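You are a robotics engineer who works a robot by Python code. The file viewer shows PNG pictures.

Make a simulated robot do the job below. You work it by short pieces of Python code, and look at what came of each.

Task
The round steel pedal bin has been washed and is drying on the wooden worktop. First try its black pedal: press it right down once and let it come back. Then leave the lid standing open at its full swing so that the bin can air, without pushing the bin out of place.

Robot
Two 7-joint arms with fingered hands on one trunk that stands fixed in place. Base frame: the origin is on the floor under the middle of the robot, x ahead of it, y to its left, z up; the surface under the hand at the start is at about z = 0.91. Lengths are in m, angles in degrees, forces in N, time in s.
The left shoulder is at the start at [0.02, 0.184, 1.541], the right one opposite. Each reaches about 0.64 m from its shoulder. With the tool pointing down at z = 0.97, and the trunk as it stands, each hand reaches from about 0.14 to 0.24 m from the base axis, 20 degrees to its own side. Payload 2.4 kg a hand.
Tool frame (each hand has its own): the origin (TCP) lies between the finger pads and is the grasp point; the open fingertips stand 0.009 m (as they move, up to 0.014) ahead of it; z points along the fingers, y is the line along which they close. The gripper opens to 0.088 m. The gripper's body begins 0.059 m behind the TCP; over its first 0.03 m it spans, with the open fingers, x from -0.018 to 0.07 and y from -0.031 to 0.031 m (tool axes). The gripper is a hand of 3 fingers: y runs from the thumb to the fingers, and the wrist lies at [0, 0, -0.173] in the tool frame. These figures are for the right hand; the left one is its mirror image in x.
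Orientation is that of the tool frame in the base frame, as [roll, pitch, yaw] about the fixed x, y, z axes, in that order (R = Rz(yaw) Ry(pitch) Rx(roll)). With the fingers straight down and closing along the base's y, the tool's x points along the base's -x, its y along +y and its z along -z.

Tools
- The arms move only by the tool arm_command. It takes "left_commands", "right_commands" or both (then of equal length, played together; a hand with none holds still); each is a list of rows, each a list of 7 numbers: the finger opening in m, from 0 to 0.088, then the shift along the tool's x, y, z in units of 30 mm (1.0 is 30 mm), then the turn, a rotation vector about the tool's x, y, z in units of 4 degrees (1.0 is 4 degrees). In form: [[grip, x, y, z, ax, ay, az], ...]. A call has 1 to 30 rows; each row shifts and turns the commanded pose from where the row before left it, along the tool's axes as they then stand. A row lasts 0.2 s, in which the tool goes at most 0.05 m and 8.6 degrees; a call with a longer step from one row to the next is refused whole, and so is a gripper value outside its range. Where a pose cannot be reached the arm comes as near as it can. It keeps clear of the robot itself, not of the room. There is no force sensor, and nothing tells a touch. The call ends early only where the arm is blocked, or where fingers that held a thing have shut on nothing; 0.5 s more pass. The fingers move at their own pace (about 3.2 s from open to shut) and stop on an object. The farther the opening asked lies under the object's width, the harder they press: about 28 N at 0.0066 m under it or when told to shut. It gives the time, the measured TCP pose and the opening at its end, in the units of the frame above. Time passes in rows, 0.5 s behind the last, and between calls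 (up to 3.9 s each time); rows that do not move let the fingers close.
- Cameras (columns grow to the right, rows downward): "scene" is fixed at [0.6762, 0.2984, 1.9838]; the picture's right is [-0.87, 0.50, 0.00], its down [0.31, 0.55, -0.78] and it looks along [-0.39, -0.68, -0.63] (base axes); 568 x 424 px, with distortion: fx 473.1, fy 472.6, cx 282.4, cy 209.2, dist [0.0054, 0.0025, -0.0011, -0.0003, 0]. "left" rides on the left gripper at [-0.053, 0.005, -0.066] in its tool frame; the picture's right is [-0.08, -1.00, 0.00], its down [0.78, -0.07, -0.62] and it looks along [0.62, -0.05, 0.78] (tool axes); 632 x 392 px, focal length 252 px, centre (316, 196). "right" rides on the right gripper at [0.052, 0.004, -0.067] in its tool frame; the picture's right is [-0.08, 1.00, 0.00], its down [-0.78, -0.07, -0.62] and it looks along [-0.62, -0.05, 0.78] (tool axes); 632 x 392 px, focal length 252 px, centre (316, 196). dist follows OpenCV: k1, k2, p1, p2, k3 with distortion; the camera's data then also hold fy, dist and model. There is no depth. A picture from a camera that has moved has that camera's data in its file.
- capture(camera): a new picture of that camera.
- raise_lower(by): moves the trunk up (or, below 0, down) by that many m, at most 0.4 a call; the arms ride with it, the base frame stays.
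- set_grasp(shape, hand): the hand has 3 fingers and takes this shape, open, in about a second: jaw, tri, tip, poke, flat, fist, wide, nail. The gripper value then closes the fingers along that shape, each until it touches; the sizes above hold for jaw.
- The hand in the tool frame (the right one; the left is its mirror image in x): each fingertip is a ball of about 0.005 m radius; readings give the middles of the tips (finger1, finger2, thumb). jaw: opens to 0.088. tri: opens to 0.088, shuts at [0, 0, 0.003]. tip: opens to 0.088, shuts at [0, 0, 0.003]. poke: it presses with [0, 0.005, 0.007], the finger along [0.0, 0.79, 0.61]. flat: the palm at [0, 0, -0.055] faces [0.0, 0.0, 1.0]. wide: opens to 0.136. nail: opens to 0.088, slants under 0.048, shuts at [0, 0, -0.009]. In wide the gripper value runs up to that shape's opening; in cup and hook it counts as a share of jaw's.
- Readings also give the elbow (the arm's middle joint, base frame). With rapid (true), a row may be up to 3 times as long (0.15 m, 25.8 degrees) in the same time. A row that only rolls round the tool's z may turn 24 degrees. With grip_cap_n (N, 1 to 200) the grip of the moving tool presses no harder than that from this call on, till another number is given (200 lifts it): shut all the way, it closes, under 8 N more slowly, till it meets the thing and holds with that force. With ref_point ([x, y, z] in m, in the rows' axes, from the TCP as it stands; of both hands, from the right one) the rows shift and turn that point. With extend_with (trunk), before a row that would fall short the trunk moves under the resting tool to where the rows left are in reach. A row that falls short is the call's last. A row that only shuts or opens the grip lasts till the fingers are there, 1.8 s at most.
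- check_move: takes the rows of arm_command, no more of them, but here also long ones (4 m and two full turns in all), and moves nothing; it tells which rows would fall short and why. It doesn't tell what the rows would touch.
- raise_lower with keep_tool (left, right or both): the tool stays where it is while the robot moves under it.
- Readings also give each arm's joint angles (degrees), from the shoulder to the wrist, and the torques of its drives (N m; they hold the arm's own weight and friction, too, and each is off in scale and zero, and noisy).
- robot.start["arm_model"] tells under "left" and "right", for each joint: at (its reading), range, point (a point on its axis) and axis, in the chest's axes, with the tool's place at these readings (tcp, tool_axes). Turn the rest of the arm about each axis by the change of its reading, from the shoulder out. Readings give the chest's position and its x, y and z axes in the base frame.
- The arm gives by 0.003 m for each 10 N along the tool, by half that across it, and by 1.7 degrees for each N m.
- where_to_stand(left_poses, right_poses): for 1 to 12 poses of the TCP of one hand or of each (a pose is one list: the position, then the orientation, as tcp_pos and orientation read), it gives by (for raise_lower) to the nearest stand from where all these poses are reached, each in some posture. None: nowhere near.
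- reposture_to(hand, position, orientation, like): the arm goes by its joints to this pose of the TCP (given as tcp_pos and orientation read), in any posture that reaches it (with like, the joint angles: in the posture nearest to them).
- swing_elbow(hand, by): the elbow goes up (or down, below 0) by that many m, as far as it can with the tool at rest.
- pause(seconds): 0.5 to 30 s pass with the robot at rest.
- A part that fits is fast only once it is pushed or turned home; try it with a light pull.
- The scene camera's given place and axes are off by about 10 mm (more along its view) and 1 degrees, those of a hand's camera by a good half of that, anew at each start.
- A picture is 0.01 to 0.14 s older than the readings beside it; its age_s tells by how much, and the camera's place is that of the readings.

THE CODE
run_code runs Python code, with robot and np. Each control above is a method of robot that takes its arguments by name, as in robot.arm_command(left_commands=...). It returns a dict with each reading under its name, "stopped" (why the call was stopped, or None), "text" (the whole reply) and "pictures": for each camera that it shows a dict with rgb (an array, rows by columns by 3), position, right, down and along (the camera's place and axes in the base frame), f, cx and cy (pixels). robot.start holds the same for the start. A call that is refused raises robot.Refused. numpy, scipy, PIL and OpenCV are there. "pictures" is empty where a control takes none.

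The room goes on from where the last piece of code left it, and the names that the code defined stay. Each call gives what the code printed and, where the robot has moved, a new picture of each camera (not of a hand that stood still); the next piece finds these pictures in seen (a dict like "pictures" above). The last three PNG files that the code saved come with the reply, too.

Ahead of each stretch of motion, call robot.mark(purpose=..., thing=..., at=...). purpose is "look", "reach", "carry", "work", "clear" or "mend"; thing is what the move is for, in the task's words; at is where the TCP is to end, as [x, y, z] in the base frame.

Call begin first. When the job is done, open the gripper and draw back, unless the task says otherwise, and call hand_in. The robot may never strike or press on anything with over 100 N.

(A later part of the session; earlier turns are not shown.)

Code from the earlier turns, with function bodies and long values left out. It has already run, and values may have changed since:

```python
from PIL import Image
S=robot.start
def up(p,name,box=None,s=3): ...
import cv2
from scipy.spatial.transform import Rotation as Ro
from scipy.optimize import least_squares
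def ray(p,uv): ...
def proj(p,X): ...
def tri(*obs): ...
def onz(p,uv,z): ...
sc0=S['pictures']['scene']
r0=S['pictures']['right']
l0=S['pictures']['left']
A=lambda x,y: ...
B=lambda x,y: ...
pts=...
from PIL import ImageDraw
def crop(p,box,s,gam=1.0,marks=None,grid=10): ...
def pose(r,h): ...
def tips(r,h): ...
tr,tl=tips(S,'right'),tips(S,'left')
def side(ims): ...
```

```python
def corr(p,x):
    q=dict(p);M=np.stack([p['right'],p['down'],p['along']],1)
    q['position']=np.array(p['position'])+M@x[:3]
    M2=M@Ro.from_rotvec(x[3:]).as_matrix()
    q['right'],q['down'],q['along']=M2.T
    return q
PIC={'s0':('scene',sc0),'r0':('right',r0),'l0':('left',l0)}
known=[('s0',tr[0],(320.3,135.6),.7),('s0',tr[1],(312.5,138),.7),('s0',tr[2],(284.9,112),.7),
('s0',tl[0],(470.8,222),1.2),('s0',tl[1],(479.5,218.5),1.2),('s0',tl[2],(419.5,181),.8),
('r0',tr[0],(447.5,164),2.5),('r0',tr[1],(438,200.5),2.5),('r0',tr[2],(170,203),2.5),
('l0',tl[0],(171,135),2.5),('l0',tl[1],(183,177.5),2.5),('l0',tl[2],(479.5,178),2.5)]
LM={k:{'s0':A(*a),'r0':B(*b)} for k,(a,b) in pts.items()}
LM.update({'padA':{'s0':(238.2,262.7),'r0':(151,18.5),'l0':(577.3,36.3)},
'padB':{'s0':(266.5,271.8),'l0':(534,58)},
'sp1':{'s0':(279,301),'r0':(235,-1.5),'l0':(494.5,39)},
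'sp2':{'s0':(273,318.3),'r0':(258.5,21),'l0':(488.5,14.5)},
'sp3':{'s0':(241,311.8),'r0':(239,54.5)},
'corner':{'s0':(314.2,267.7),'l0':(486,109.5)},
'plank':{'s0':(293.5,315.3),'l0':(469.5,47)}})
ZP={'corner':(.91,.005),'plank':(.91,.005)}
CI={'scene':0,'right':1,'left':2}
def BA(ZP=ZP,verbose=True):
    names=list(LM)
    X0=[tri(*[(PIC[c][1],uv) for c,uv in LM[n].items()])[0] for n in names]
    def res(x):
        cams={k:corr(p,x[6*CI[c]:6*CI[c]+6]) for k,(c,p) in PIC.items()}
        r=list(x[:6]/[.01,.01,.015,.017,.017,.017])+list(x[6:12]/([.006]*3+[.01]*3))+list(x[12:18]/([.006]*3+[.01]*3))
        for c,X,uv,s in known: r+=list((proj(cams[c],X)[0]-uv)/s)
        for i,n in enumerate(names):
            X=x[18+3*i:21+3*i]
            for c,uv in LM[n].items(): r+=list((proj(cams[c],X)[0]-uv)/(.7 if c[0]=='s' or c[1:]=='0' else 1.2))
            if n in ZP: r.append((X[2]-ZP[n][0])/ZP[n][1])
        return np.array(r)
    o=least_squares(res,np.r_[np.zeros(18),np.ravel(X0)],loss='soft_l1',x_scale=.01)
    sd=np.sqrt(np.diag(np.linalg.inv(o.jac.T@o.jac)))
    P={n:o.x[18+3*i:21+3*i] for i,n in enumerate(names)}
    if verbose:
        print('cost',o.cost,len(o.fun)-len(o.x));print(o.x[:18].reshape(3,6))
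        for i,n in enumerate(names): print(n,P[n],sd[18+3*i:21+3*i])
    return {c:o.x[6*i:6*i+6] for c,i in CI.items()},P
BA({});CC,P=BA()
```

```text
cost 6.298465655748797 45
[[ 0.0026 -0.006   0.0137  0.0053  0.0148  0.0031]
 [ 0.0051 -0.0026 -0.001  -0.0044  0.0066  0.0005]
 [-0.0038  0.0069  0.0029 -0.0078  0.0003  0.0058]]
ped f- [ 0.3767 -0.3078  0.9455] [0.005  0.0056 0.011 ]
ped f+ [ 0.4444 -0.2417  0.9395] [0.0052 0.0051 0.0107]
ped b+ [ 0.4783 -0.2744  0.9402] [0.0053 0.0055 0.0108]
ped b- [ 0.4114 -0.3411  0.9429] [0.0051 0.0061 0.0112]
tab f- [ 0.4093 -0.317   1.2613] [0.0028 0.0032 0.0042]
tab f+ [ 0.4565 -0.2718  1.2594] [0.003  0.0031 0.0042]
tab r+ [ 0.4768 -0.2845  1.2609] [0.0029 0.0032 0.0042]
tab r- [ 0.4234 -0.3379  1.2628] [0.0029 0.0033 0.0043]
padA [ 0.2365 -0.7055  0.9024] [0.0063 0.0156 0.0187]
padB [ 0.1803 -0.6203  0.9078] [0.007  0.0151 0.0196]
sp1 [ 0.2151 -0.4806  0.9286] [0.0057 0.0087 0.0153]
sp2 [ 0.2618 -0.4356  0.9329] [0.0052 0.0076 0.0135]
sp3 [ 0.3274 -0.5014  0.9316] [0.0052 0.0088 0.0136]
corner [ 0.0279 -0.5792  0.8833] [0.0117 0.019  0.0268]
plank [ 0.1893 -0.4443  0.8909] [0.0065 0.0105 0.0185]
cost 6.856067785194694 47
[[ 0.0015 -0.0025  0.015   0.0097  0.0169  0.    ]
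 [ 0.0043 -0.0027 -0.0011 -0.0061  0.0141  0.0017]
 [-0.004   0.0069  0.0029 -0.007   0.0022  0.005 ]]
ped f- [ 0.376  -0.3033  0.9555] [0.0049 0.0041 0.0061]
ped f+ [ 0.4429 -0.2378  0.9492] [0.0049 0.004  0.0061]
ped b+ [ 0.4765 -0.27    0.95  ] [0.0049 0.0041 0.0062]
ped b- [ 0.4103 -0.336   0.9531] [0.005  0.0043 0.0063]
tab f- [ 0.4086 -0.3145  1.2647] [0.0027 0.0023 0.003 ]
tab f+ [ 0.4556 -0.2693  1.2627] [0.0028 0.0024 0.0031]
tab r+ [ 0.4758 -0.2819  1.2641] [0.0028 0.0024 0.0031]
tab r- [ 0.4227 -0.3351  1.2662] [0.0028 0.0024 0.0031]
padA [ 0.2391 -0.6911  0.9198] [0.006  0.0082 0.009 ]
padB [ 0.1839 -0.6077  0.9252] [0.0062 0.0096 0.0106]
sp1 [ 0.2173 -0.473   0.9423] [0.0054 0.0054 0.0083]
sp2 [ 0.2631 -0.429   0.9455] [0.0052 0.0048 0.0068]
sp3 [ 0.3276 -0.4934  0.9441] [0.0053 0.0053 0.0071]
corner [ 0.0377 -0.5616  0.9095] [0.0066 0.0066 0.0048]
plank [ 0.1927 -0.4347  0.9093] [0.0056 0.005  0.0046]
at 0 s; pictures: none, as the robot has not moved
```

```python
sc=corr(sc0,CC['scene']);rc=corr(r0,CC['right'])
lid_s=[A(*q) for q in [(203,570),(215,640),(250,700),(330,755),(450,783),(560,770),(680,718),(760,655),(833,500),(810,400),(740,342),(600,308),(470,320),(350,372),(260,445)]]
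lid_r=[B(*q) for q in [(160,800),(185,690),(250,615),(350,552),(500,522),(620,538),(880,740),(905,850),(880,970),(800,1055),(680,1105),(560,1118),(230,970),(180,890)]]
base_s=[A(*q) for q in [(372,1100),(400,1165),(460,1212),(730,1208),(790,1170),(830,1125)]]
def fitc(obs,z):
    Q=np.array([onz(p,uv,z)[:2] for p,l in obs for uv in l])
    o=least_squares(lambda x:np.linalg.norm(Q-x[:2],axis=1)-x[2],[.5,-.4,.12]);return o.x,o.fun.std()
for z in [1.255,1.26,1.265,1.27,1.275]: print(z,fitc([(sc,lid_s)],z),fitc([(rc,lid_r)],z))
base_r=[B(*q) for q in [(368,360),(410,275),(490,212),(590,190),(690,210),(830,360),(848,430)]]
for z in [.91,.92,.93]: print(z,fitc([(sc,base_s)],z),fitc([(rc,base_r)],z),fitc([(sc,base_s),(rc,base_r)],z))
for z in [1.26,1.27,1.28,1.29,1.3]: print(z,onz(sc,A(515,455),z),onz(rc,B(272,1025),z),onz(rc,B(425,1103),z),onz(sc,A(208,515),z),onz(sc,A(290,400),z))
side([crop(sc0,(90,245,140,300),14,.7),crop(r0,(225,205,280,245),14,.7)]).save('a.png')
side([crop(sc0,(200,270,250,325),14,.7),crop(r0,(292,125,347,175),14,.7)]).save('b.png')
side([crop(sc0,(210,355,270,424),12,.6),crop(r0,(295,62,350,115),14,.6)]).save('c.png')
```

```text
1.255 (array([ 0.531 , -0.4019,  0.1273]), np.float64(0.001707591161271526)) (array([ 0.5421, -0.3941,  0.1282]), np.float64(0.0012256730184288887))
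1.26 (array([ 0.5319, -0.3971,  0.1264]), np.float64(0.0016957551815141474)) (array([ 0.5382, -0.3929,  0.1266]), np.float64(0.001210846166208136))
1.265 (array([ 0.5329, -0.3923,  0.1255]), np.float64(0.0016839192017567791)) (array([ 0.5344, -0.3918,  0.1251]), np.float64(0.0011960193139873615))
1.27 (array([ 0.5338, -0.3875,  0.1247]), np.float64(0.0016720832219994165)) (array([ 0.5305, -0.3906,  0.1235]), np.float64(0.00118119246176662))
1.275 (array([ 0.5348, -0.3827,  0.1238]), np.float64(0.0016602472422420464)) (array([ 0.5267, -0.3895,  0.122 ]), np.float64(0.0011663656095458658))
0.91 (array([ 0.5305, -0.4002,  0.1274]), np.float64(0.0006969168792105638)) (array([ 0.5342, -0.3935,  0.1253]), np.float64(0.0006686739399172155)) (array([ 0.5329, -0.3945,  0.124 ]), np.float64(0.0014734057069235205))
0.92 (array([ 0.5318, -0.3938,  0.1262]), np.float64(0.0006903813803531777)) (array([ 0.5301, -0.3922,  0.1236]), np.float64(0.0006598562089199081)) (array([ 0.5323, -0.3927,  0.1252]), np.float64(0.000875078771833581))
0.93 (array([ 0.5331, -0.3873,  0.125 ]), np.float64(0.000683845881557403)) (array([ 0.526, -0.391,  0.122]), np.float64(0.0006510384779226198)) (array([ 0.5318, -0.3909,  0.1265]), np.float64(0.0020044597966469933))
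1.26 [ 0.5243 -0.4335  1.26  ] [ 0.6035 -0.5054  1.26  ] [ 0.6502 -0.4579  1.26  ] [ 0.6429 -0.463   1.26  ] [ 0.5962 -0.5126  1.26  ]
1.27 [ 0.5263 -0.4235  1.27  ] [ 0.5941 -0.5004  1.27  ] [ 0.6398 -0.454   1.27  ] [ 0.6432 -0.4525  1.27  ] [ 0.5972 -0.5014  1.27  ]
1.28 [ 0.5283 -0.4134  1.28  ] [ 0.5848 -0.4953  1.28  ] [ 0.6293 -0.4501  1.28  ] [ 0.6436 -0.442   1.28  ] [ 0.5982 -0.4902  1.28  ]
1.29 [ 0.5303 -0.4033  1.29  ] [ 0.5755 -0.4903  1.29  ] [ 0.6188 -0.4462  1.29  ] [ 0.6439 -0.4316  1.29  ] [ 0.5992 -0.479   1.29  ]
1.3 [ 0.5323 -0.3933  1.3   ] [ 0.5662 -0.4852  1.3   ] [ 0.6084 -0.4423  1.3   ] [ 0.6443 -0.4211  1.3   ] [ 0.6002 -0.4679  1.3   ]
at 0 s; pictures: a.png, b.png, c.png
```

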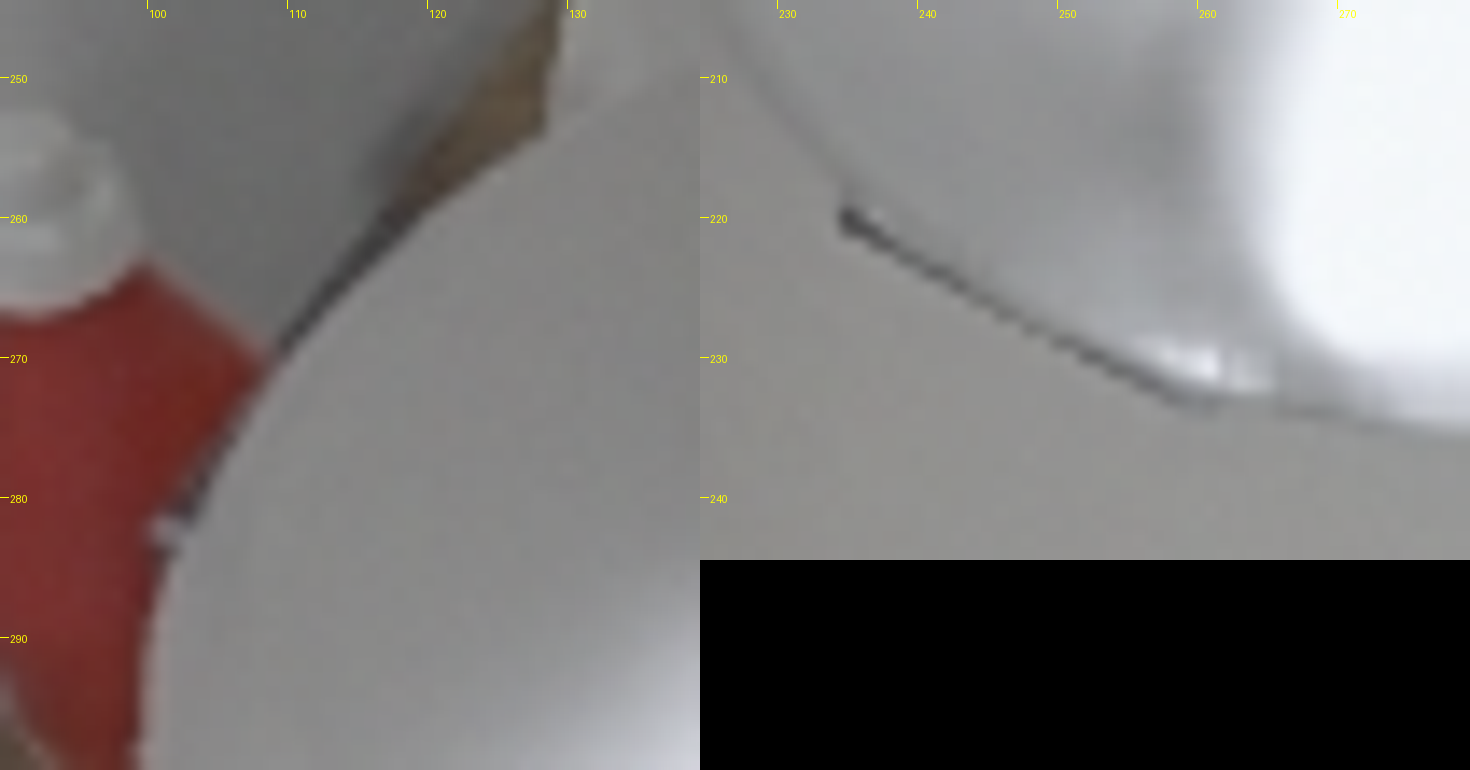

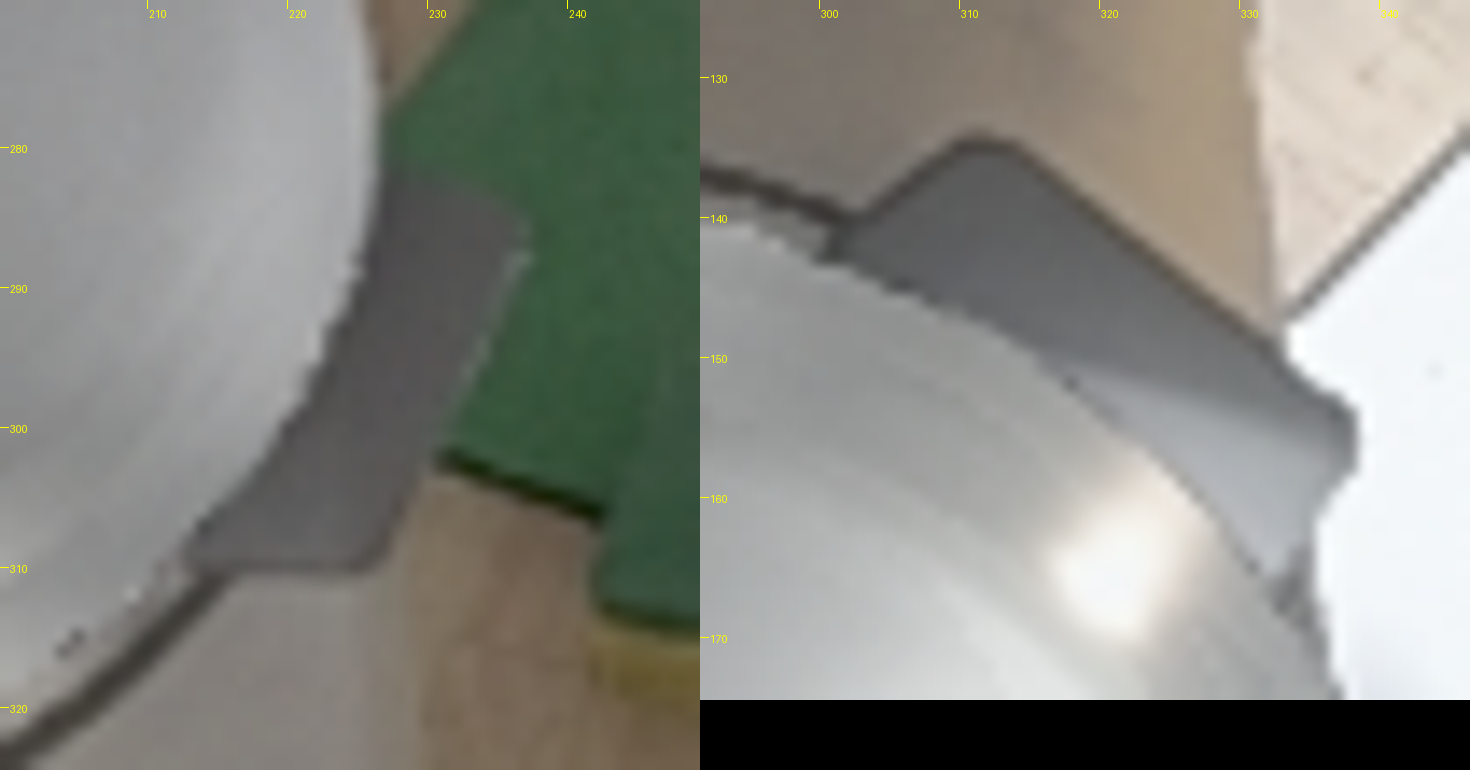

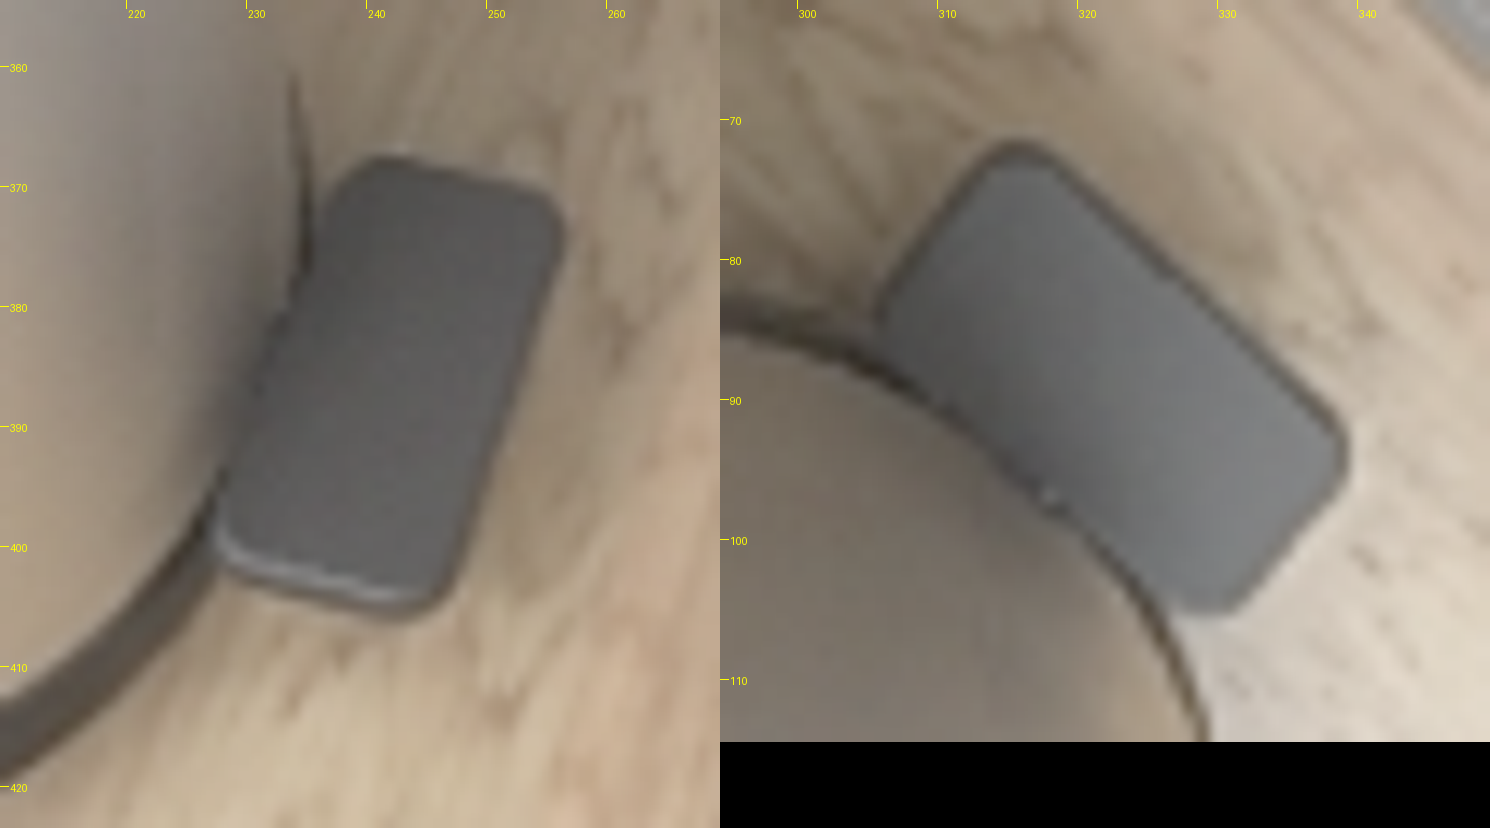

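```python
AM=S['arm_model']['right']
def fk(q,chz=1.5407):
    pts_=np.array(AM['point'],float);ax=np.array(AM['axis'],float);tcp=np.array(AM['tcp'],float);T=np.array(AM['tool_axes'],float).T
    for i in range(7):
        R=Ro.from_rotvec(ax[i]/np.linalg.norm(ax[i])*np.radians(q[i]-AM['at'][i])).as_matrix();o=pts_[i].copy()
        pts_[i+1:]=(pts_[i+1:]-o)@R.T+o;ax[i+1:]=ax[i+1:]@R.T;tcp=R@(tcp-o)+o;T=R@T
    off=np.array([0,0,chz]);return tcp+off,T,pts_+off
rng=np.array(AM['range'])
def ik(p,R,q0,chz,w=1e-5):
    def f(q):
        t,T,_=fk(q,chz);return np.r_[t-p,.2*Ro.from_matrix(T@R.T).as_rotvec(),w*(q-q0)]
    o=least_squares(f,np.clip(q0,rng[:,0]+.1,rng[:,1]-.1),bounds=(rng[:,0],rng[:,1]));return o.x,np.linalg.norm(o.fun[:6])
def toolR(az,tilt,roll=0):
    # tilt from straight down toward azimuth az; roll 0: camera under/behind
    R0=np.diag([-1.,1,-1])
    return Ro.from_euler('z',az,degrees=True).as_matrix()@Ro.from_euler('y',-tilt,degrees=True).as_matrix()@R0@Ro.from_euler('z',roll,degrees=True).as_matrix()
eul=lambda R:Ro.from_matrix(R).as_euler('xyz',degrees=True)
C=np.array([.533,-.392,0]);n=np.array([.7071,-.7071,0]);t=np.array([.7071,.7071,0]);Z=np.array([0,0,1.])
q0=np.array(S['right_joint angles'])
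pp=C-.157*n+Z*.96
Rp=toolR(-30,30);print(pp,Rp,eul(Rp))
rs=np.random.RandomState(0)
for chz in [1.34]:
    q,e=ik(pp,Rp,q0,chz);print(chz,q.round(),e,fk(q,chz)[2][3])
    for i in range(14):
        q,e=ik(pp,Rp,rs.uniform(rng[:,0],rng[:,1]),chz,1e-6)
        if e<1e-3: print(chz,q.round(),fk(q,chz)[2][3])
def rows_to(p0,R0,wps,grip,step=.03,ang=6):
    rows=[];poses=[]
    for p1,R1 in wps:
        rv=Ro.from_matrix(R0.T@R1).as_rotvec()
        N=int(max(1,np.ceil(np.linalg.norm(p1-p0)/step-1e-6),np.ceil(np.degrees(np.linalg.norm(rv))/ang-1e-6)))
        Rc=R0
        for i in range(N):
            rows.append([grip,*(Rc.T@(p1-p0)/N/.03),*(np.degrees(rv)/N/4)]);Rc=Rc@Ro.from_rotvec(rv/N).as_matrix()
        p0,R0=p1,R1
    return [[float(v) for v in r] for r in rows]
p0,R0=pose(S,'right')
print(robot.where_to_stand(right_poses=[[*pp,*eul(Rp)],[*(pp-.04*Z),*eul(Rp)]])['text'])
rows=rows_to(p0,R0,[(pp+Z*(.2-.04),Rp)],0.0)
print(len(rows),robot.check_move(right_commands=rows)['text'])
```

```text
[ 0.422 -0.281  0.96 ] [[-0.75   0.5    0.433]
 [ 0.433  0.866 -0.25 ]
 [-0.5    0.    -0.866]] [-180.   30.  150.]
1.34 [ 73. -22. -56.  72. -52.  24.  35.] 1.1897733335615406e-05 [ 0.2363 -0.1166  1.2599]
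1.34 [ 87.  -5. -21.  72. -13.   9. -36.] [ 0.2571 -0.173   1.3027]
1.34 [  26.  -12. -147.   72.  -25.   59.   94.] [ 0.1448 -0.1495  1.1375]
1.34 [ 51.  42.  97.  72.  34.  54. 172.] [ 0.174  -0.3241  1.2197]
1.34 [  89.    9.   -0.   72.   44.   15. -115.] [ 0.2556 -0.2227  1.312 ]
1.34 [ 87.  -6. -22.  72. 164.  -9. 148.] [ 0.2569 -0.1709  1.3019]
1.34 [  70.   39.   63.   72. -136.  -44.    8.] [ 0.2038 -0.317   1.2604]
1.34 [  88.   19.   15.   72. -128.  -23.   42.] [ 0.2468 -0.2567  1.3075]
1.34 [ 87.  -5. -21.  72. -13.   9. -36.] [ 0.2571 -0.1729  1.3026]
1.34 [  39.  -23. -119.   72.  -38.   50.   76.] [ 0.1738 -0.112   1.17  ]
1.34 [ 89.   1. -12.  72.  20.  10. -79.] [ 0.2581 -0.194   1.3089]
1.34 [  70.   39.   63.   72.   43.   44. -172.] [ 0.2033 -0.3173  1.2598]
by: -0.3
17 every row is in reach
right fingertips at the last pose, as now bent (base frame): [[0.441, -0.237, 1.114], [0.453, -0.244, 1.122], [0.398, -0.326, 1.119]]
at 0 s; pictures: scene
```

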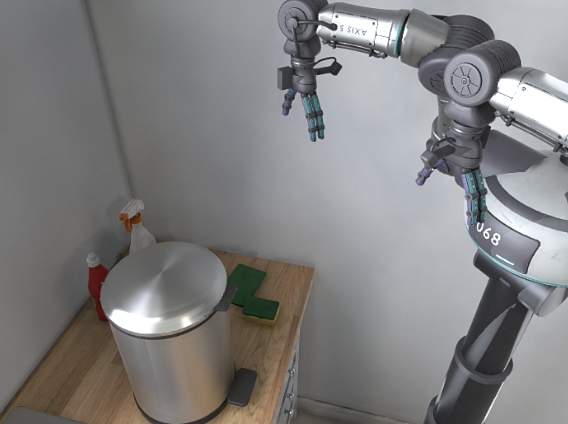

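```python
def show(r,h='right'):
    print(r['stopped'],'t',r['t'],r[h+'_tcp_pos'],r[h+'_orientation'],'gap',r[h+'_finger_gap'],'\n q',r[h+'_joint angles'],'\n tq',r[h+'_joint torques'],'\n tips',r[h+'_fingertips'],'elbow',r[h+'_elbow'],'chest',r['chest position'])
Rp=toolR(-35,30)
pa=C-.166*n+Z*1.01
robot.mark(purpose='reach',thing='black pedal of the bin',at=[float(v) for v in pa])
r1=robot.raise_lower(by=-.24);show(r1)
c1r=robot.capture(camera='right')['pictures']['right'];c1s=robot.capture(camera='scene')['pictures']['scene']
p0,R0=pose(r1,'right')
rows=rows_to(p0,R0,[(pa,Rp)],0.0,step=.024)
ck=robot.check_move(right_commands=rows);print(len(rows),ck['text'])
if 'every row is in reach' in ck['text'] and not r1['stopped']:
    r2=robot.arm_command(right_commands=rows);show(r2)
side([Image.fromarray(c1s['rgb']),Image.fromarray(c1r['rgb'])]).save('a.png')
```

```text
None t 3.4 [0.2793, -0.3068, 1.3614] [-180.0, 0.0, -180.0] gap 0.0879 
 q [151.9, -17.3, -61.3, 87.1, -147.4, 92.7, 34.7] 
 tq [4.27, -0.8, -1.44, -1.48, 0.03, -0.05, 0.0] 
 tips [[0.0082, 0.0486, 0.0041], [-0.0083, 0.0488, 0.0034], [0.0, -0.0501, 0.0029]] elbow [0.1436, -0.1373, 1.5011] chest [-0.0005, 0.0014, 1.3015]
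16 every row is in reach
right fingertips at the last pose, as now bent (base frame): [[0.439, -0.232, 1.002], [0.45, -0.24, 1.01], [0.387, -0.317, 1.007]]
None t 7.2 [0.4127, -0.2767, 1.0095] [-179.8, 30.0, 144.9] gap 0.0 
 q [111.2, 12.9, 3.3, 93.4, -120.0, -22.0, 49.4] 
 tq [7.72, -0.68, 0.11, -0.78, -0.13, 0.0, 0.05] 
 tips [[0.008, 0.0022, 0.0027], [-0.0079, 0.002, 0.0034], [-0.0004, -0.0049, 0.0029]] elbow [0.2487, -0.2371, 1.3599] chest [-0.0005, 0.0013, 1.3013]
at 7 s; pictures: scene, right, left, a.png
```

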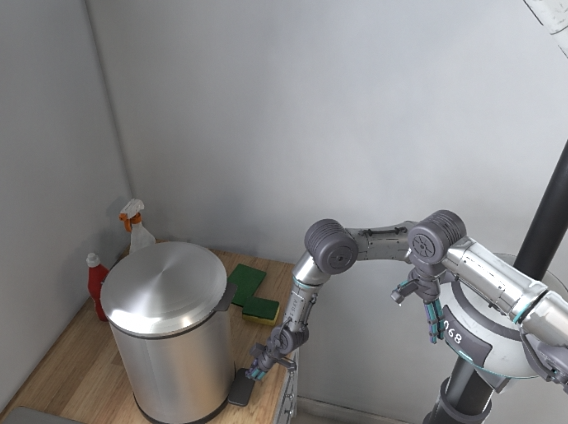

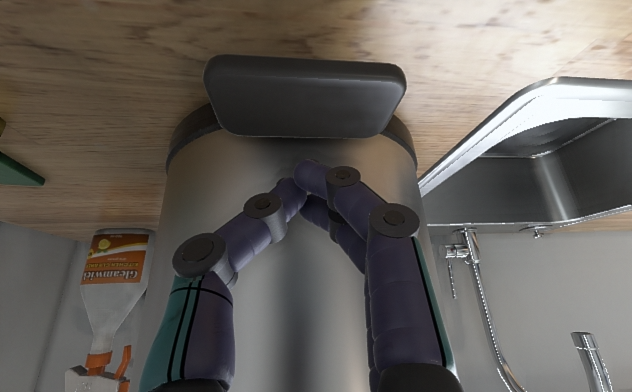

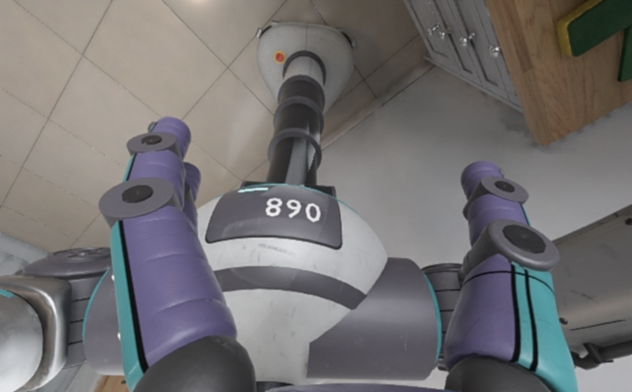

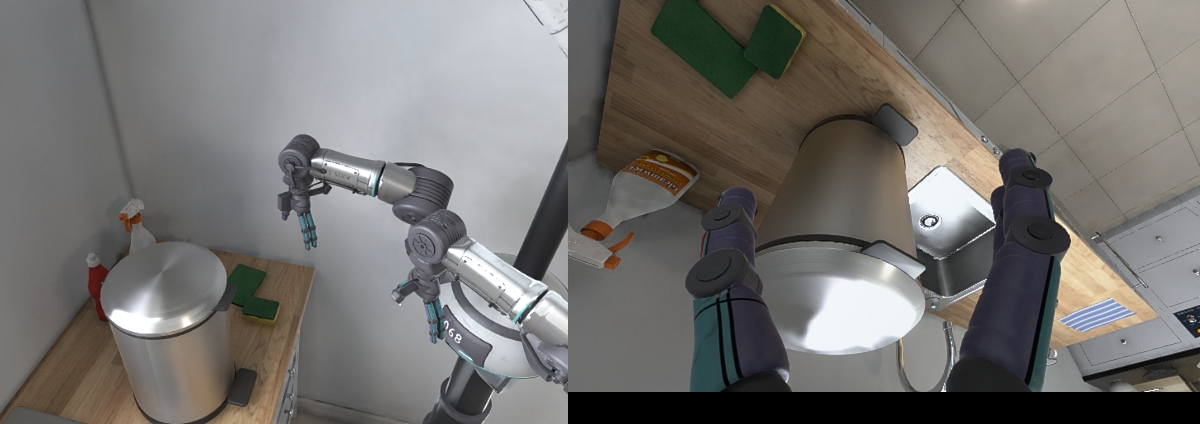

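```python
c2r=seen['right'];c2s=seen['scene'];c2l=seen['left']
ped=np.array([P[k] for k in ['ped f-','ped f+','ped b+','ped b-']]);tab=np.array([P[k] for k in ['tab f-','tab f+','tab r+','tab r-']])
R_=lambda p:corr(p,CC['right']);S_=lambda p:corr(p,CC['scene'])
print(proj(R_(c2r),ped),proj(R_(c1r),ped),proj(R_(c1r),tab),proj(S_(c1s),tips(r1,'right')),proj(S_(c2s),tips(r2,'right')))
crop(c2r,(150,30,440,210),5,.6,proj(R_(c2r),ped),20).save('a.png')
side([crop(c1r,(295,92,360,157),11,.6,proj(R_(c1r),ped)),crop(c1r,(282,225,372,295),10,.6,proj(R_(c1r),tab))]).save('b.png')
side([crop(c1s,(270,195,330,260),11,.7,proj(S_(c1s),tips(r1,'right'))),crop(c2s,(220,335,295,415),11,.6,proj(S_(c2s),tips(r2,'right')))]).save('c.png')
```

```text
[[179.2779  50.3426]
 [418.4326  55.8812]
 [381.9094 126.1841]
 [216.4063 125.8665]] [[318.0602  99.3582]
 [352.8749 129.4705]
 [337.2915 145.8942]
 [302.4265 118.338 ]] [[314.0483 239.6874]
 [359.3278 264.9352]
 [347.7363 277.5085]
 [294.5571 251.4939]] [[312.6058 244.678 ]
 [305.4713 247.3914]
 [282.8897 217.37  ]] [[251.1976 375.323 ]
 [244.9748 372.9544]
 [248.3706 371.3281]]
at 7 s; pictures: a.png, b.png, c.png
```

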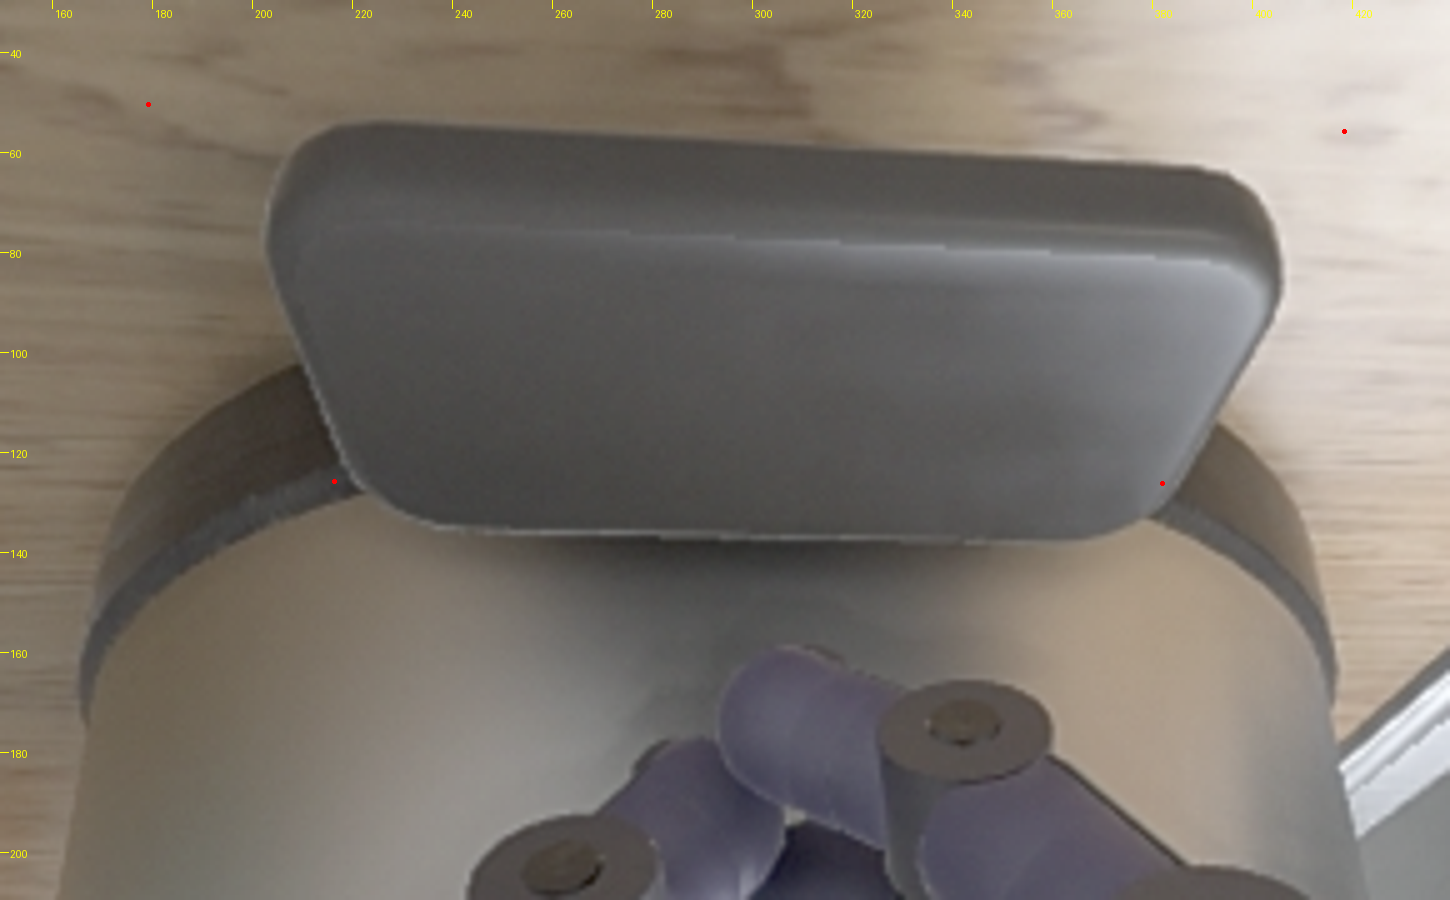

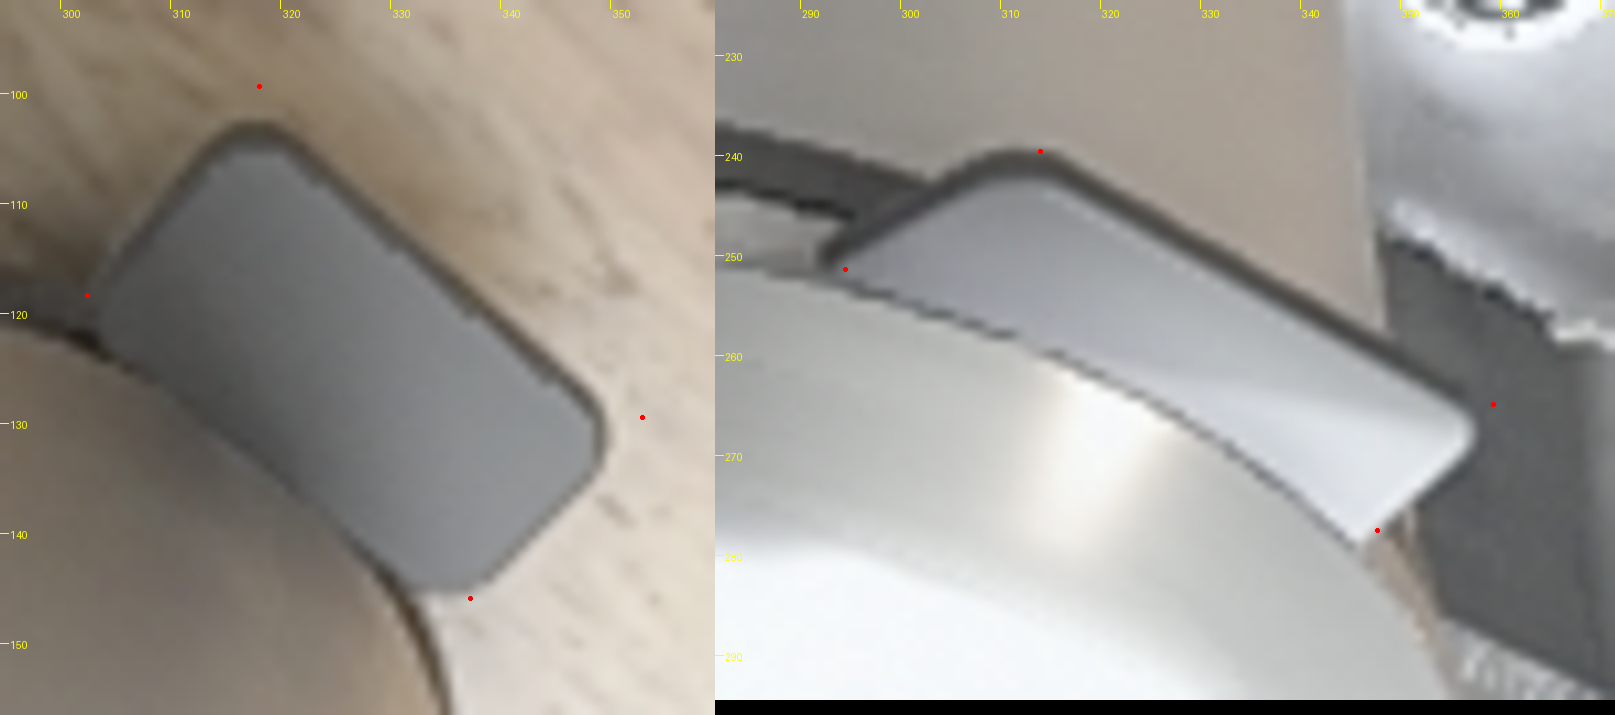

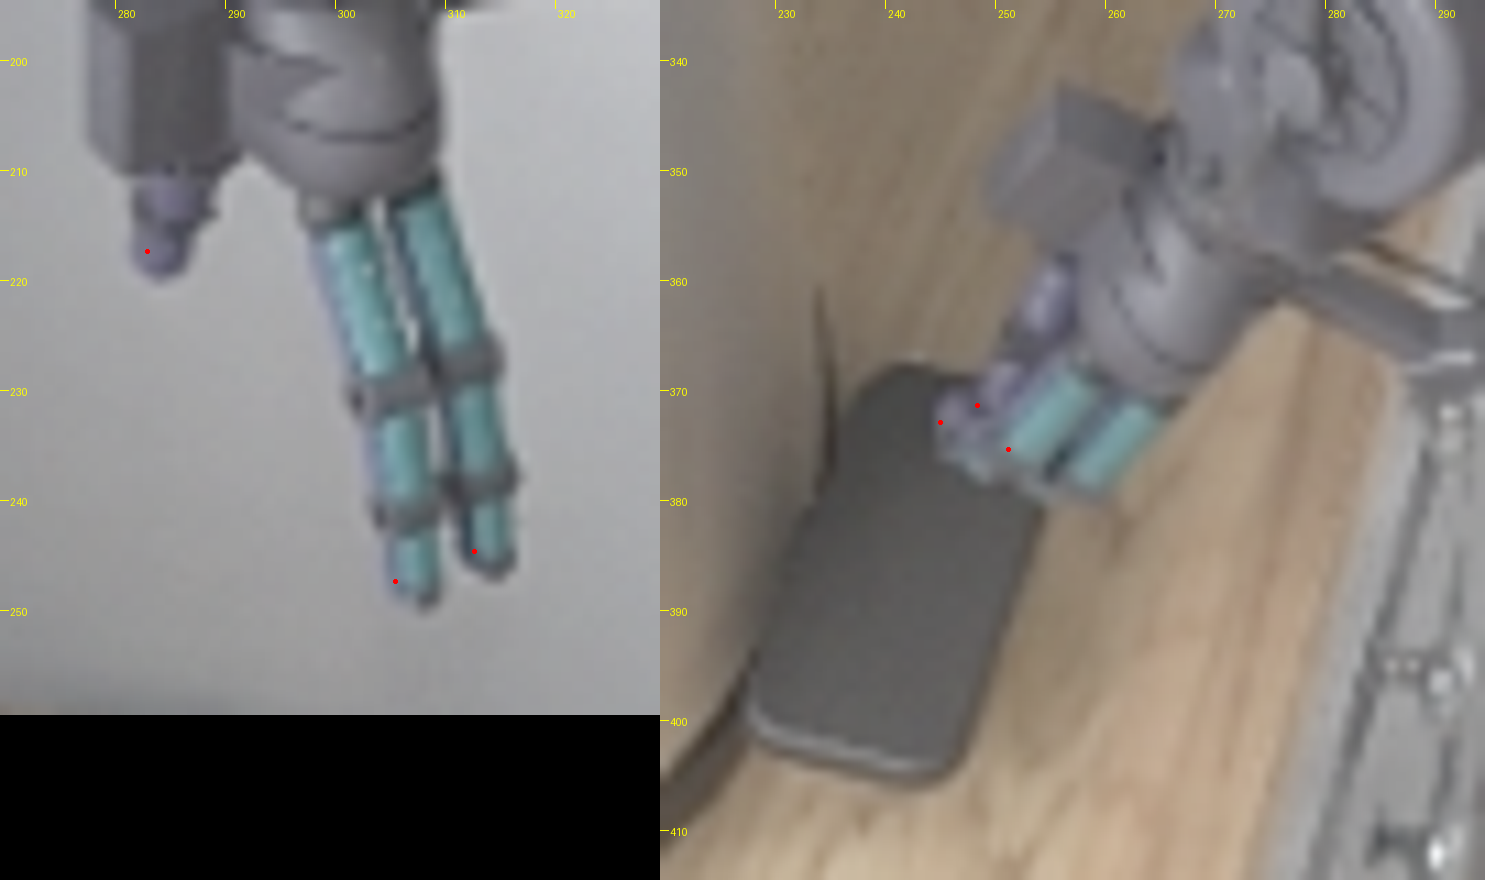

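```python
PIC.update({'r1':('right',c1r),'r2':('right',c2r)})
for k,s,a,b,c in [('ped f-',(257.7,370.7),(315.5,71.3),(317,102.7),(199.5,73.4)),('ped f+',(246.5,405.3),(340.7,93.8),(351.5,131.5),(410.5,82.3)),('ped b+',(226.5,400.3),(329.8,107),(335.5,147.5),(378.5,138)),('ped b-',(238.6,366.8),(304.8,85),(301,120),(223.8,134))]:
    LM[k]={'s0':s,'r0':a,'r1':b,'r2':c}
for k,s,a,b in [('tab f-',(238,285),(311.8,134),(312.3,240)),('tab f+',(226.2,310),(339.6,156),(359,266.3)),('tab r+',(212.3,309.5),(332,166),(345.5,278.5)),('tab r-',(226.7,281),(301,142.7),(293,251.5))]:
    LM[k]={'s0':s,'r0':a,'r1':b}
t1=tips(r1,'right');t2=tips(r2,'right')
known+=[('s0',t1[0],(313.8,244.6),.7),('s0',t1[1],(307,247.2),.7),('s0',t1[2],(284.2,217.3),.7),('s0',t2[1],(246.6,372.8),1.),('r2',t2[0],(308,173.5),2.5),('r2',t2[2],(291,192),3)]
LM['padA']['r1']=(650.5-568,30);LM['sp2']['r1']=(806-568,33.5);LM['sp3']['r1']=(778-568,80)
CC,P=BA()
loc=lambda X:np.array([(X-C)@n,(X-C)@t,np.asarray(X)[...,2]]).T
for k in P: print(k,loc(P[k]))
sc=S_(sc0);rc=R_(r0)
for z in [1.255,1.26,1.265,1.27]: print(z,fitc([(sc,lid_s)],z),fitc([(rc,lid_r)],z))
D=lambda x,y:(150+x/5-.5,30+y/5-.5)
bb=[D(*q) for q in [(303,363),(220,405),(150,460),(1220,423),(1270,465)]]
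bt=[D(*q) for q in [(338,465),(250,495),(160,555),(100,625),(1180,482),(1260,535),(1315,600)]]
for z in [.905,.91,.915]: print(z,[loc(onz(R_(c2r),uv,z)) for uv in bb],[np.linalg.norm((onz(R_(c2r),uv,z)-C)[:2]).round(4) for uv in bb])
for z in [.92,.925,.93,.935]: print(z,fitc([(R_(c2r),bt)],z))
print(loc(t2))
```

```text
cost 16.266367328465734 89
[[ 0.0055 -0.005   0.0145  0.0075  0.0105  0.0072]
 [ 0.005  -0.0038 -0.0021 -0.0152  0.0093  0.0003]
 [-0.0044  0.0074  0.003  -0.0006  0.0053  0.0055]]
ped f- [ 0.385  -0.3063  0.9564] [0.0011 0.002  0.0021]
ped f+ [ 0.4468 -0.2434  0.9563] [0.0021 0.0009 0.002 ]
ped b+ [ 0.481  -0.2748  0.954 ] [0.0017 0.0012 0.0014]
ped b- [ 0.4169 -0.34    0.953 ] [0.0012 0.0019 0.0017]
tab f- [ 0.4111 -0.317   1.2652] [0.0013 0.0011 0.0016]
tab f+ [ 0.4586 -0.2705  1.2652] [0.0013 0.0012 0.0016]
tab r+ [ 0.4804 -0.2853  1.2647] [0.0013 0.0013 0.0015]
tab r- [ 0.4261 -0.3377  1.2658] [0.0012 0.0012 0.0016]
padA [ 0.2442 -0.6973  0.9159] [0.002  0.0046 0.0059]
padB [ 0.1888 -0.6128  0.9219] [0.0029 0.008  0.0094]
sp1 [ 0.222  -0.4772  0.939 ] [0.0016 0.0031 0.0067]
sp2 [ 0.268  -0.4318  0.944 ] [0.0014 0.0027 0.0046]
sp3 [ 0.333  -0.4974  0.9429] [0.0016 0.0026 0.0045]
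corner [ 0.0435 -0.5639  0.9085] [0.0032 0.0049 0.005 ]
plank [ 0.198  -0.4374  0.908 ] [0.0023 0.0037 0.0048]
ped f- [-0.1652 -0.0441  0.9564]
ped f+ [-0.1661  0.0441  0.9563]
ped b+ [-0.1196  0.0461  0.954 ]
ped b- [-0.1189 -0.0453  0.953 ]
tab f- [-0.1392 -0.0332  1.2652]
tab f+ [-0.1385  0.0333  1.2652]
tab r+ [-0.1127  0.0382  1.2647]
tab r- [-0.114  -0.0373  1.2658]
padA [ 0.0117 -0.4201  0.9159]
padB [-0.0872 -0.3995  0.9219]
sp1 [-0.1597 -0.2801  0.939 ]
sp2 [-0.1593 -0.2155  0.944 ]
sp3 [-0.0669 -0.2159  0.9429]
corner [-0.2246 -0.4677  0.9085]
plank [-0.2047 -0.269   0.908 ]
1.255 (array([ 0.5338, -0.4059,  0.1279]), np.float64(0.0015071930578864998)) (array([ 0.5471, -0.397 ,  0.1296]), np.float64(0.0012811673629120712))
1.26 (array([ 0.5347, -0.4011,  0.127 ]), np.float64(0.001496777790879249)) (array([ 0.5431, -0.3958,  0.1281]), np.float64(0.0012656749496359366))
1.265 (array([ 0.5356, -0.3963,  0.1261]), np.float64(0.0014863625238720022)) (array([ 0.5392, -0.3946,  0.1265]), np.float64(0.001250182536359813))
1.27 (array([ 0.5365, -0.3915,  0.1252]), np.float64(0.0014759472568647597)) (array([ 0.5353, -0.3934,  0.1249]), np.float64(0.0012346901230836857))
0.905 [array([-0.0886, -0.0659,  0.905 ]), array([-0.0785, -0.081 ,  0.905 ]), array([-0.0642, -0.0966,  0.905 ]), array([-0.0822,  0.0787,  0.905 ]), array([-0.0717,  0.0921,  0.905 ])] [np.float64(0.1104), np.float64(0.1128), np.float64(0.116), np.float64(0.1138), np.float64(0.1167)]
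0.91 [array([-0.0944, -0.0638,  0.91  ]), array([-0.0847, -0.0783,  0.91  ]), array([-0.071 , -0.0933,  0.91  ]), array([-0.0883,  0.0754,  0.91  ]), array([-0.0782,  0.0883,  0.91  ])] [np.float64(0.114), np.float64(0.1154), np.float64(0.1173), np.float64(0.1161), np.float64(0.1179)]
0.915 [array([-0.1003, -0.0617,  0.915 ]), array([-0.0909, -0.0757,  0.915 ]), array([-0.0778, -0.0901,  0.915 ]), array([-0.0944,  0.0721,  0.915 ]), array([-0.0847,  0.0845,  0.915 ])] [np.float64(0.1178), np.float64(0.1183), np.float64(0.119), np.float64(0.1188), np.float64(0.1196)]
0.92 (array([ 0.5596, -0.4141,  0.1359]), np.float64(0.0006397298464002814))
0.925 (array([ 0.5509, -0.4061,  0.1302]), np.float64(0.00061292610950909))
0.93 (array([ 0.5422, -0.3982,  0.1245]), np.float64(0.0005861223726185757))
0.935 (array([ 0.5335, -0.3903,  0.1188]), np.float64(0.0005593186357295149))
[[-0.1725 -0.0023  1.0032]
 [-0.1585 -0.0001  1.0105]
 [-0.164  -0.0081  1.0072]]
at 7 s; pictures: none, as the robot has not moved
```

```python
W=lambda a,b,z:C+a*n+b*t+z*Z
cmd=(pa.copy(),Rp.copy())
pm,Rm=pose(r2,'right');print(pm-pa)
robot.mark(purpose='work',thing='black pedal of the bin',at=[float(v) for v in W(-.147,0,.94)])
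rows=rows_to(pm,Rm,[(W(-.147,0,.974),Rm)],0.0,step=.015)+rows_to(W(-.147,0,.974),Rm,[(W(-.147,0,.949),Rm)],0.0,step=.0042)
r3=robot.arm_command(right_commands=rows);show(r3);print(loc(tips(r3,'right')))
```

```text
[-0.0029 -0.0021 -0.0005]
None t 9.5 [0.4327, -0.285, 0.9533] [-179.7, 30.4, 145.0] gap 0.0 
 q [95.9, 10.6, 2.1, 74.4, -113.7, -16.7, 44.8] 
 tq [1.06, 0.97, -0.13, 1.77, 0.24, 0.67, 0.11] 
 tips [[0.0079, -0.0058, -0.0018], [-0.0079, -0.0026, 0.0014], [-0.0002, 0.0052, -0.0008]] elbow [0.2583, -0.2262, 1.3006] chest [-0.0001, -0.0003, 1.3005]
[[-0.1532 -0.0023  0.9509]
 [-0.1387  0.0035  0.9561]
 [-0.1477  0.0098  0.9541]]
at 10 s; pictures: scene, right
```

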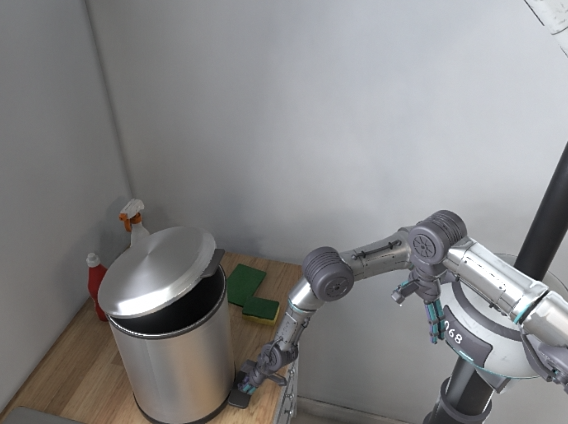

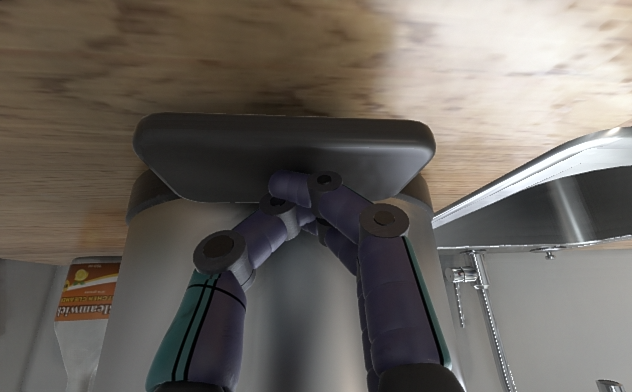

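```python
c3s=seen['scene'];c3r=seen['right']
def force(r,rref):
    q=np.array(r['right_joint angles']);chz=r['chest position'][2]
    p,R,_=fk(q,chz);J=np.zeros((3,7))
    for i in range(7):
        d=q.copy();d[i]+=.1;J[:,i]=(fk(d,chz)[0]-p)/np.radians(.1)
    dt=np.array(r['right_joint torques'])-np.array(rref['right_joint torques'])
    return np.linalg.lstsq(J.T,dt,rcond=None)[0]
print(force(r3,r2))
H=W(.13,0,1.262)
def lidrot(X,a,H=None):
    H=globals()['H'] if H is None else H
    return (X-H)@Ro.from_rotvec(t*np.radians(a)).as_matrix().T+H
tab=np.array([P[k] for k in ['tab f-','tab f+','tab r+','tab r-']])
mk=np.vstack([proj(sc,lidrot(tab[:2],a)) for a in range(0,110,10)])
print(mk.round(1))
crop(c3s,(70,130,310,424),4,.7,mk,20).save('a.png')
for uv in [(128,135),(440,143),(400,204),(183,202)]: print([loc(onz(R_(c3r),uv,z)) for z in (.944,.947)])
```

```text
[  1.0975  -2.9893 -17.1428]
[[237.7 285.1]
 [226.2 310.2]
 [234.1 268.3]
 [222.  293.3]
 [226.3 250.4]
 [213.3 275.2]
 [214.2 231.9]
 [200.2 256.3]
 [198.2 213.6]
 [182.9 237.4]
 [178.6 196.4]
 [161.9 219.6]
 [156.2 181.1]
 [137.9 203.6]
 [132.  168.5]
 [112.2 190.4]
 [107.3 159.4]
 [ 85.9 180.7]
 [ 83.1 154.1]
 [ 60.5 174.9]
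 [ 60.7 152.8]
 [ 37.1 173.2]]
[array([-0.169 , -0.0407,  0.944 ]), array([-0.1736, -0.0376,  0.947 ])]
[array([-0.1688,  0.0439,  0.944 ]), array([-0.1734,  0.0404,  0.947 ])]
[array([-0.1126,  0.0562,  0.944 ]), array([-0.1216,  0.0517,  0.947 ])]
[array([-0.1172, -0.0463,  0.944 ]), array([-0.1258, -0.0428,  0.947 ])]
at 10 s; pictures: a.png
```

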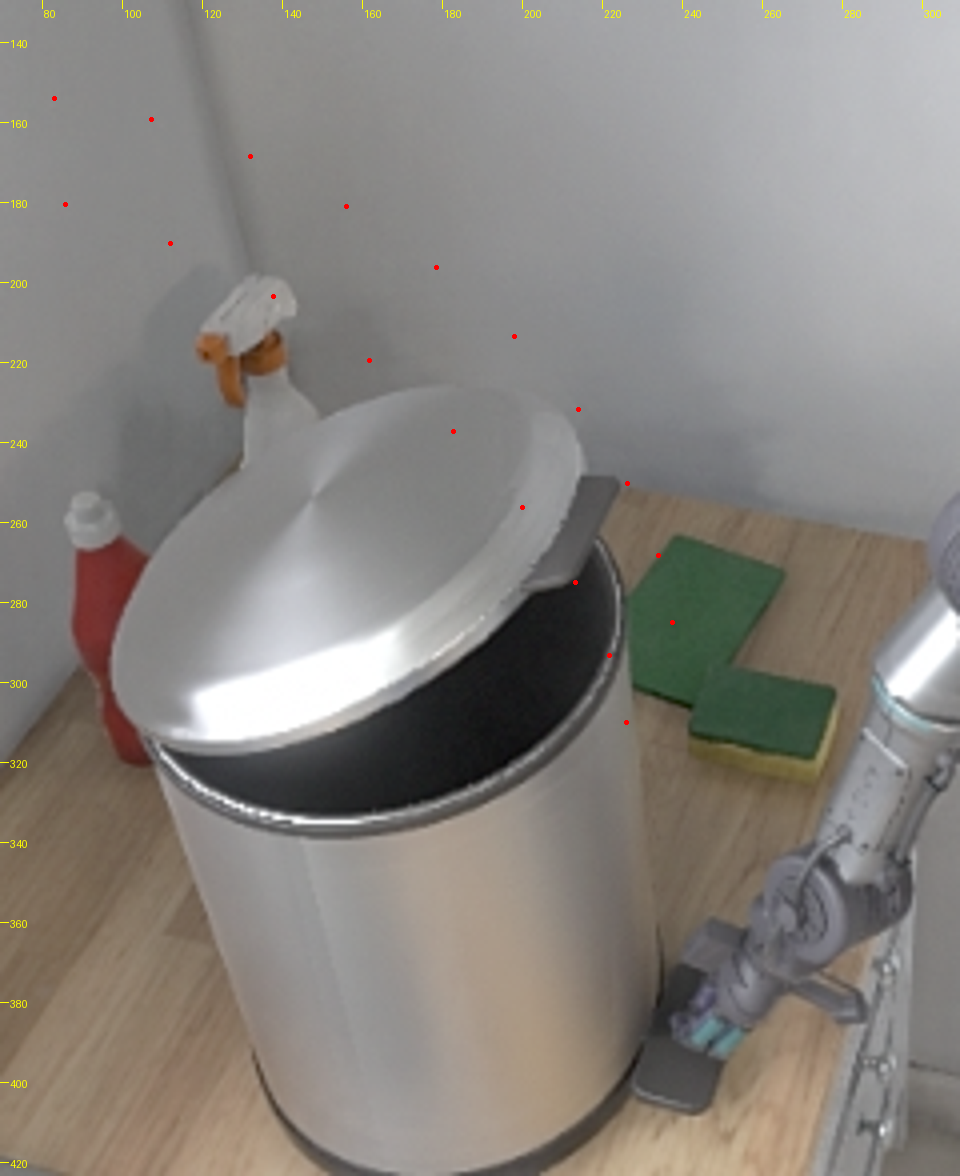

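```python
def shift(d,R,step,grip=0.0): return rows_to(np.zeros(3),R,[(np.array(d),R)],grip,step=step)
r4=robot.arm_command(right_commands=shift(-.016*Z,Rm,.004));show(r4);print(loc(tips(r4,'right')),force(r4,r2))
c4s=robot.capture(camera='scene')['pictures']['scene']
crop(c4s,(70,130,310,424),4,.7,mk,20).save('a.png')
```

```text
None t 13.1 [0.4313, -0.2865, 0.9363] [-179.8, 30.3, 145.0] gap 0.0 
 q [91.9, 10.4, 2.5, 70.5, -113.8, -16.4, 44.9] 
 tq [3.3, 1.0, -0.28, 0.53, 0.09, 0.32, 0.09] 
 tips [[0.0079, -0.0058, -0.0018], [-0.0072, -0.0036, 0.0026], [-0.0001, 0.0039, -0.0025]] elbow [0.256, -0.2252, 1.2839] chest [-0.0001, -0.0004, 1.3005]
[[-0.1531 -0.0044  0.9339]
 [-0.1385  0.0004  0.9377]
 [-0.1483  0.0063  0.9385]] [  2.359   -3.564  -12.9105]
at 14 s; pictures: scene, right, a.png
```

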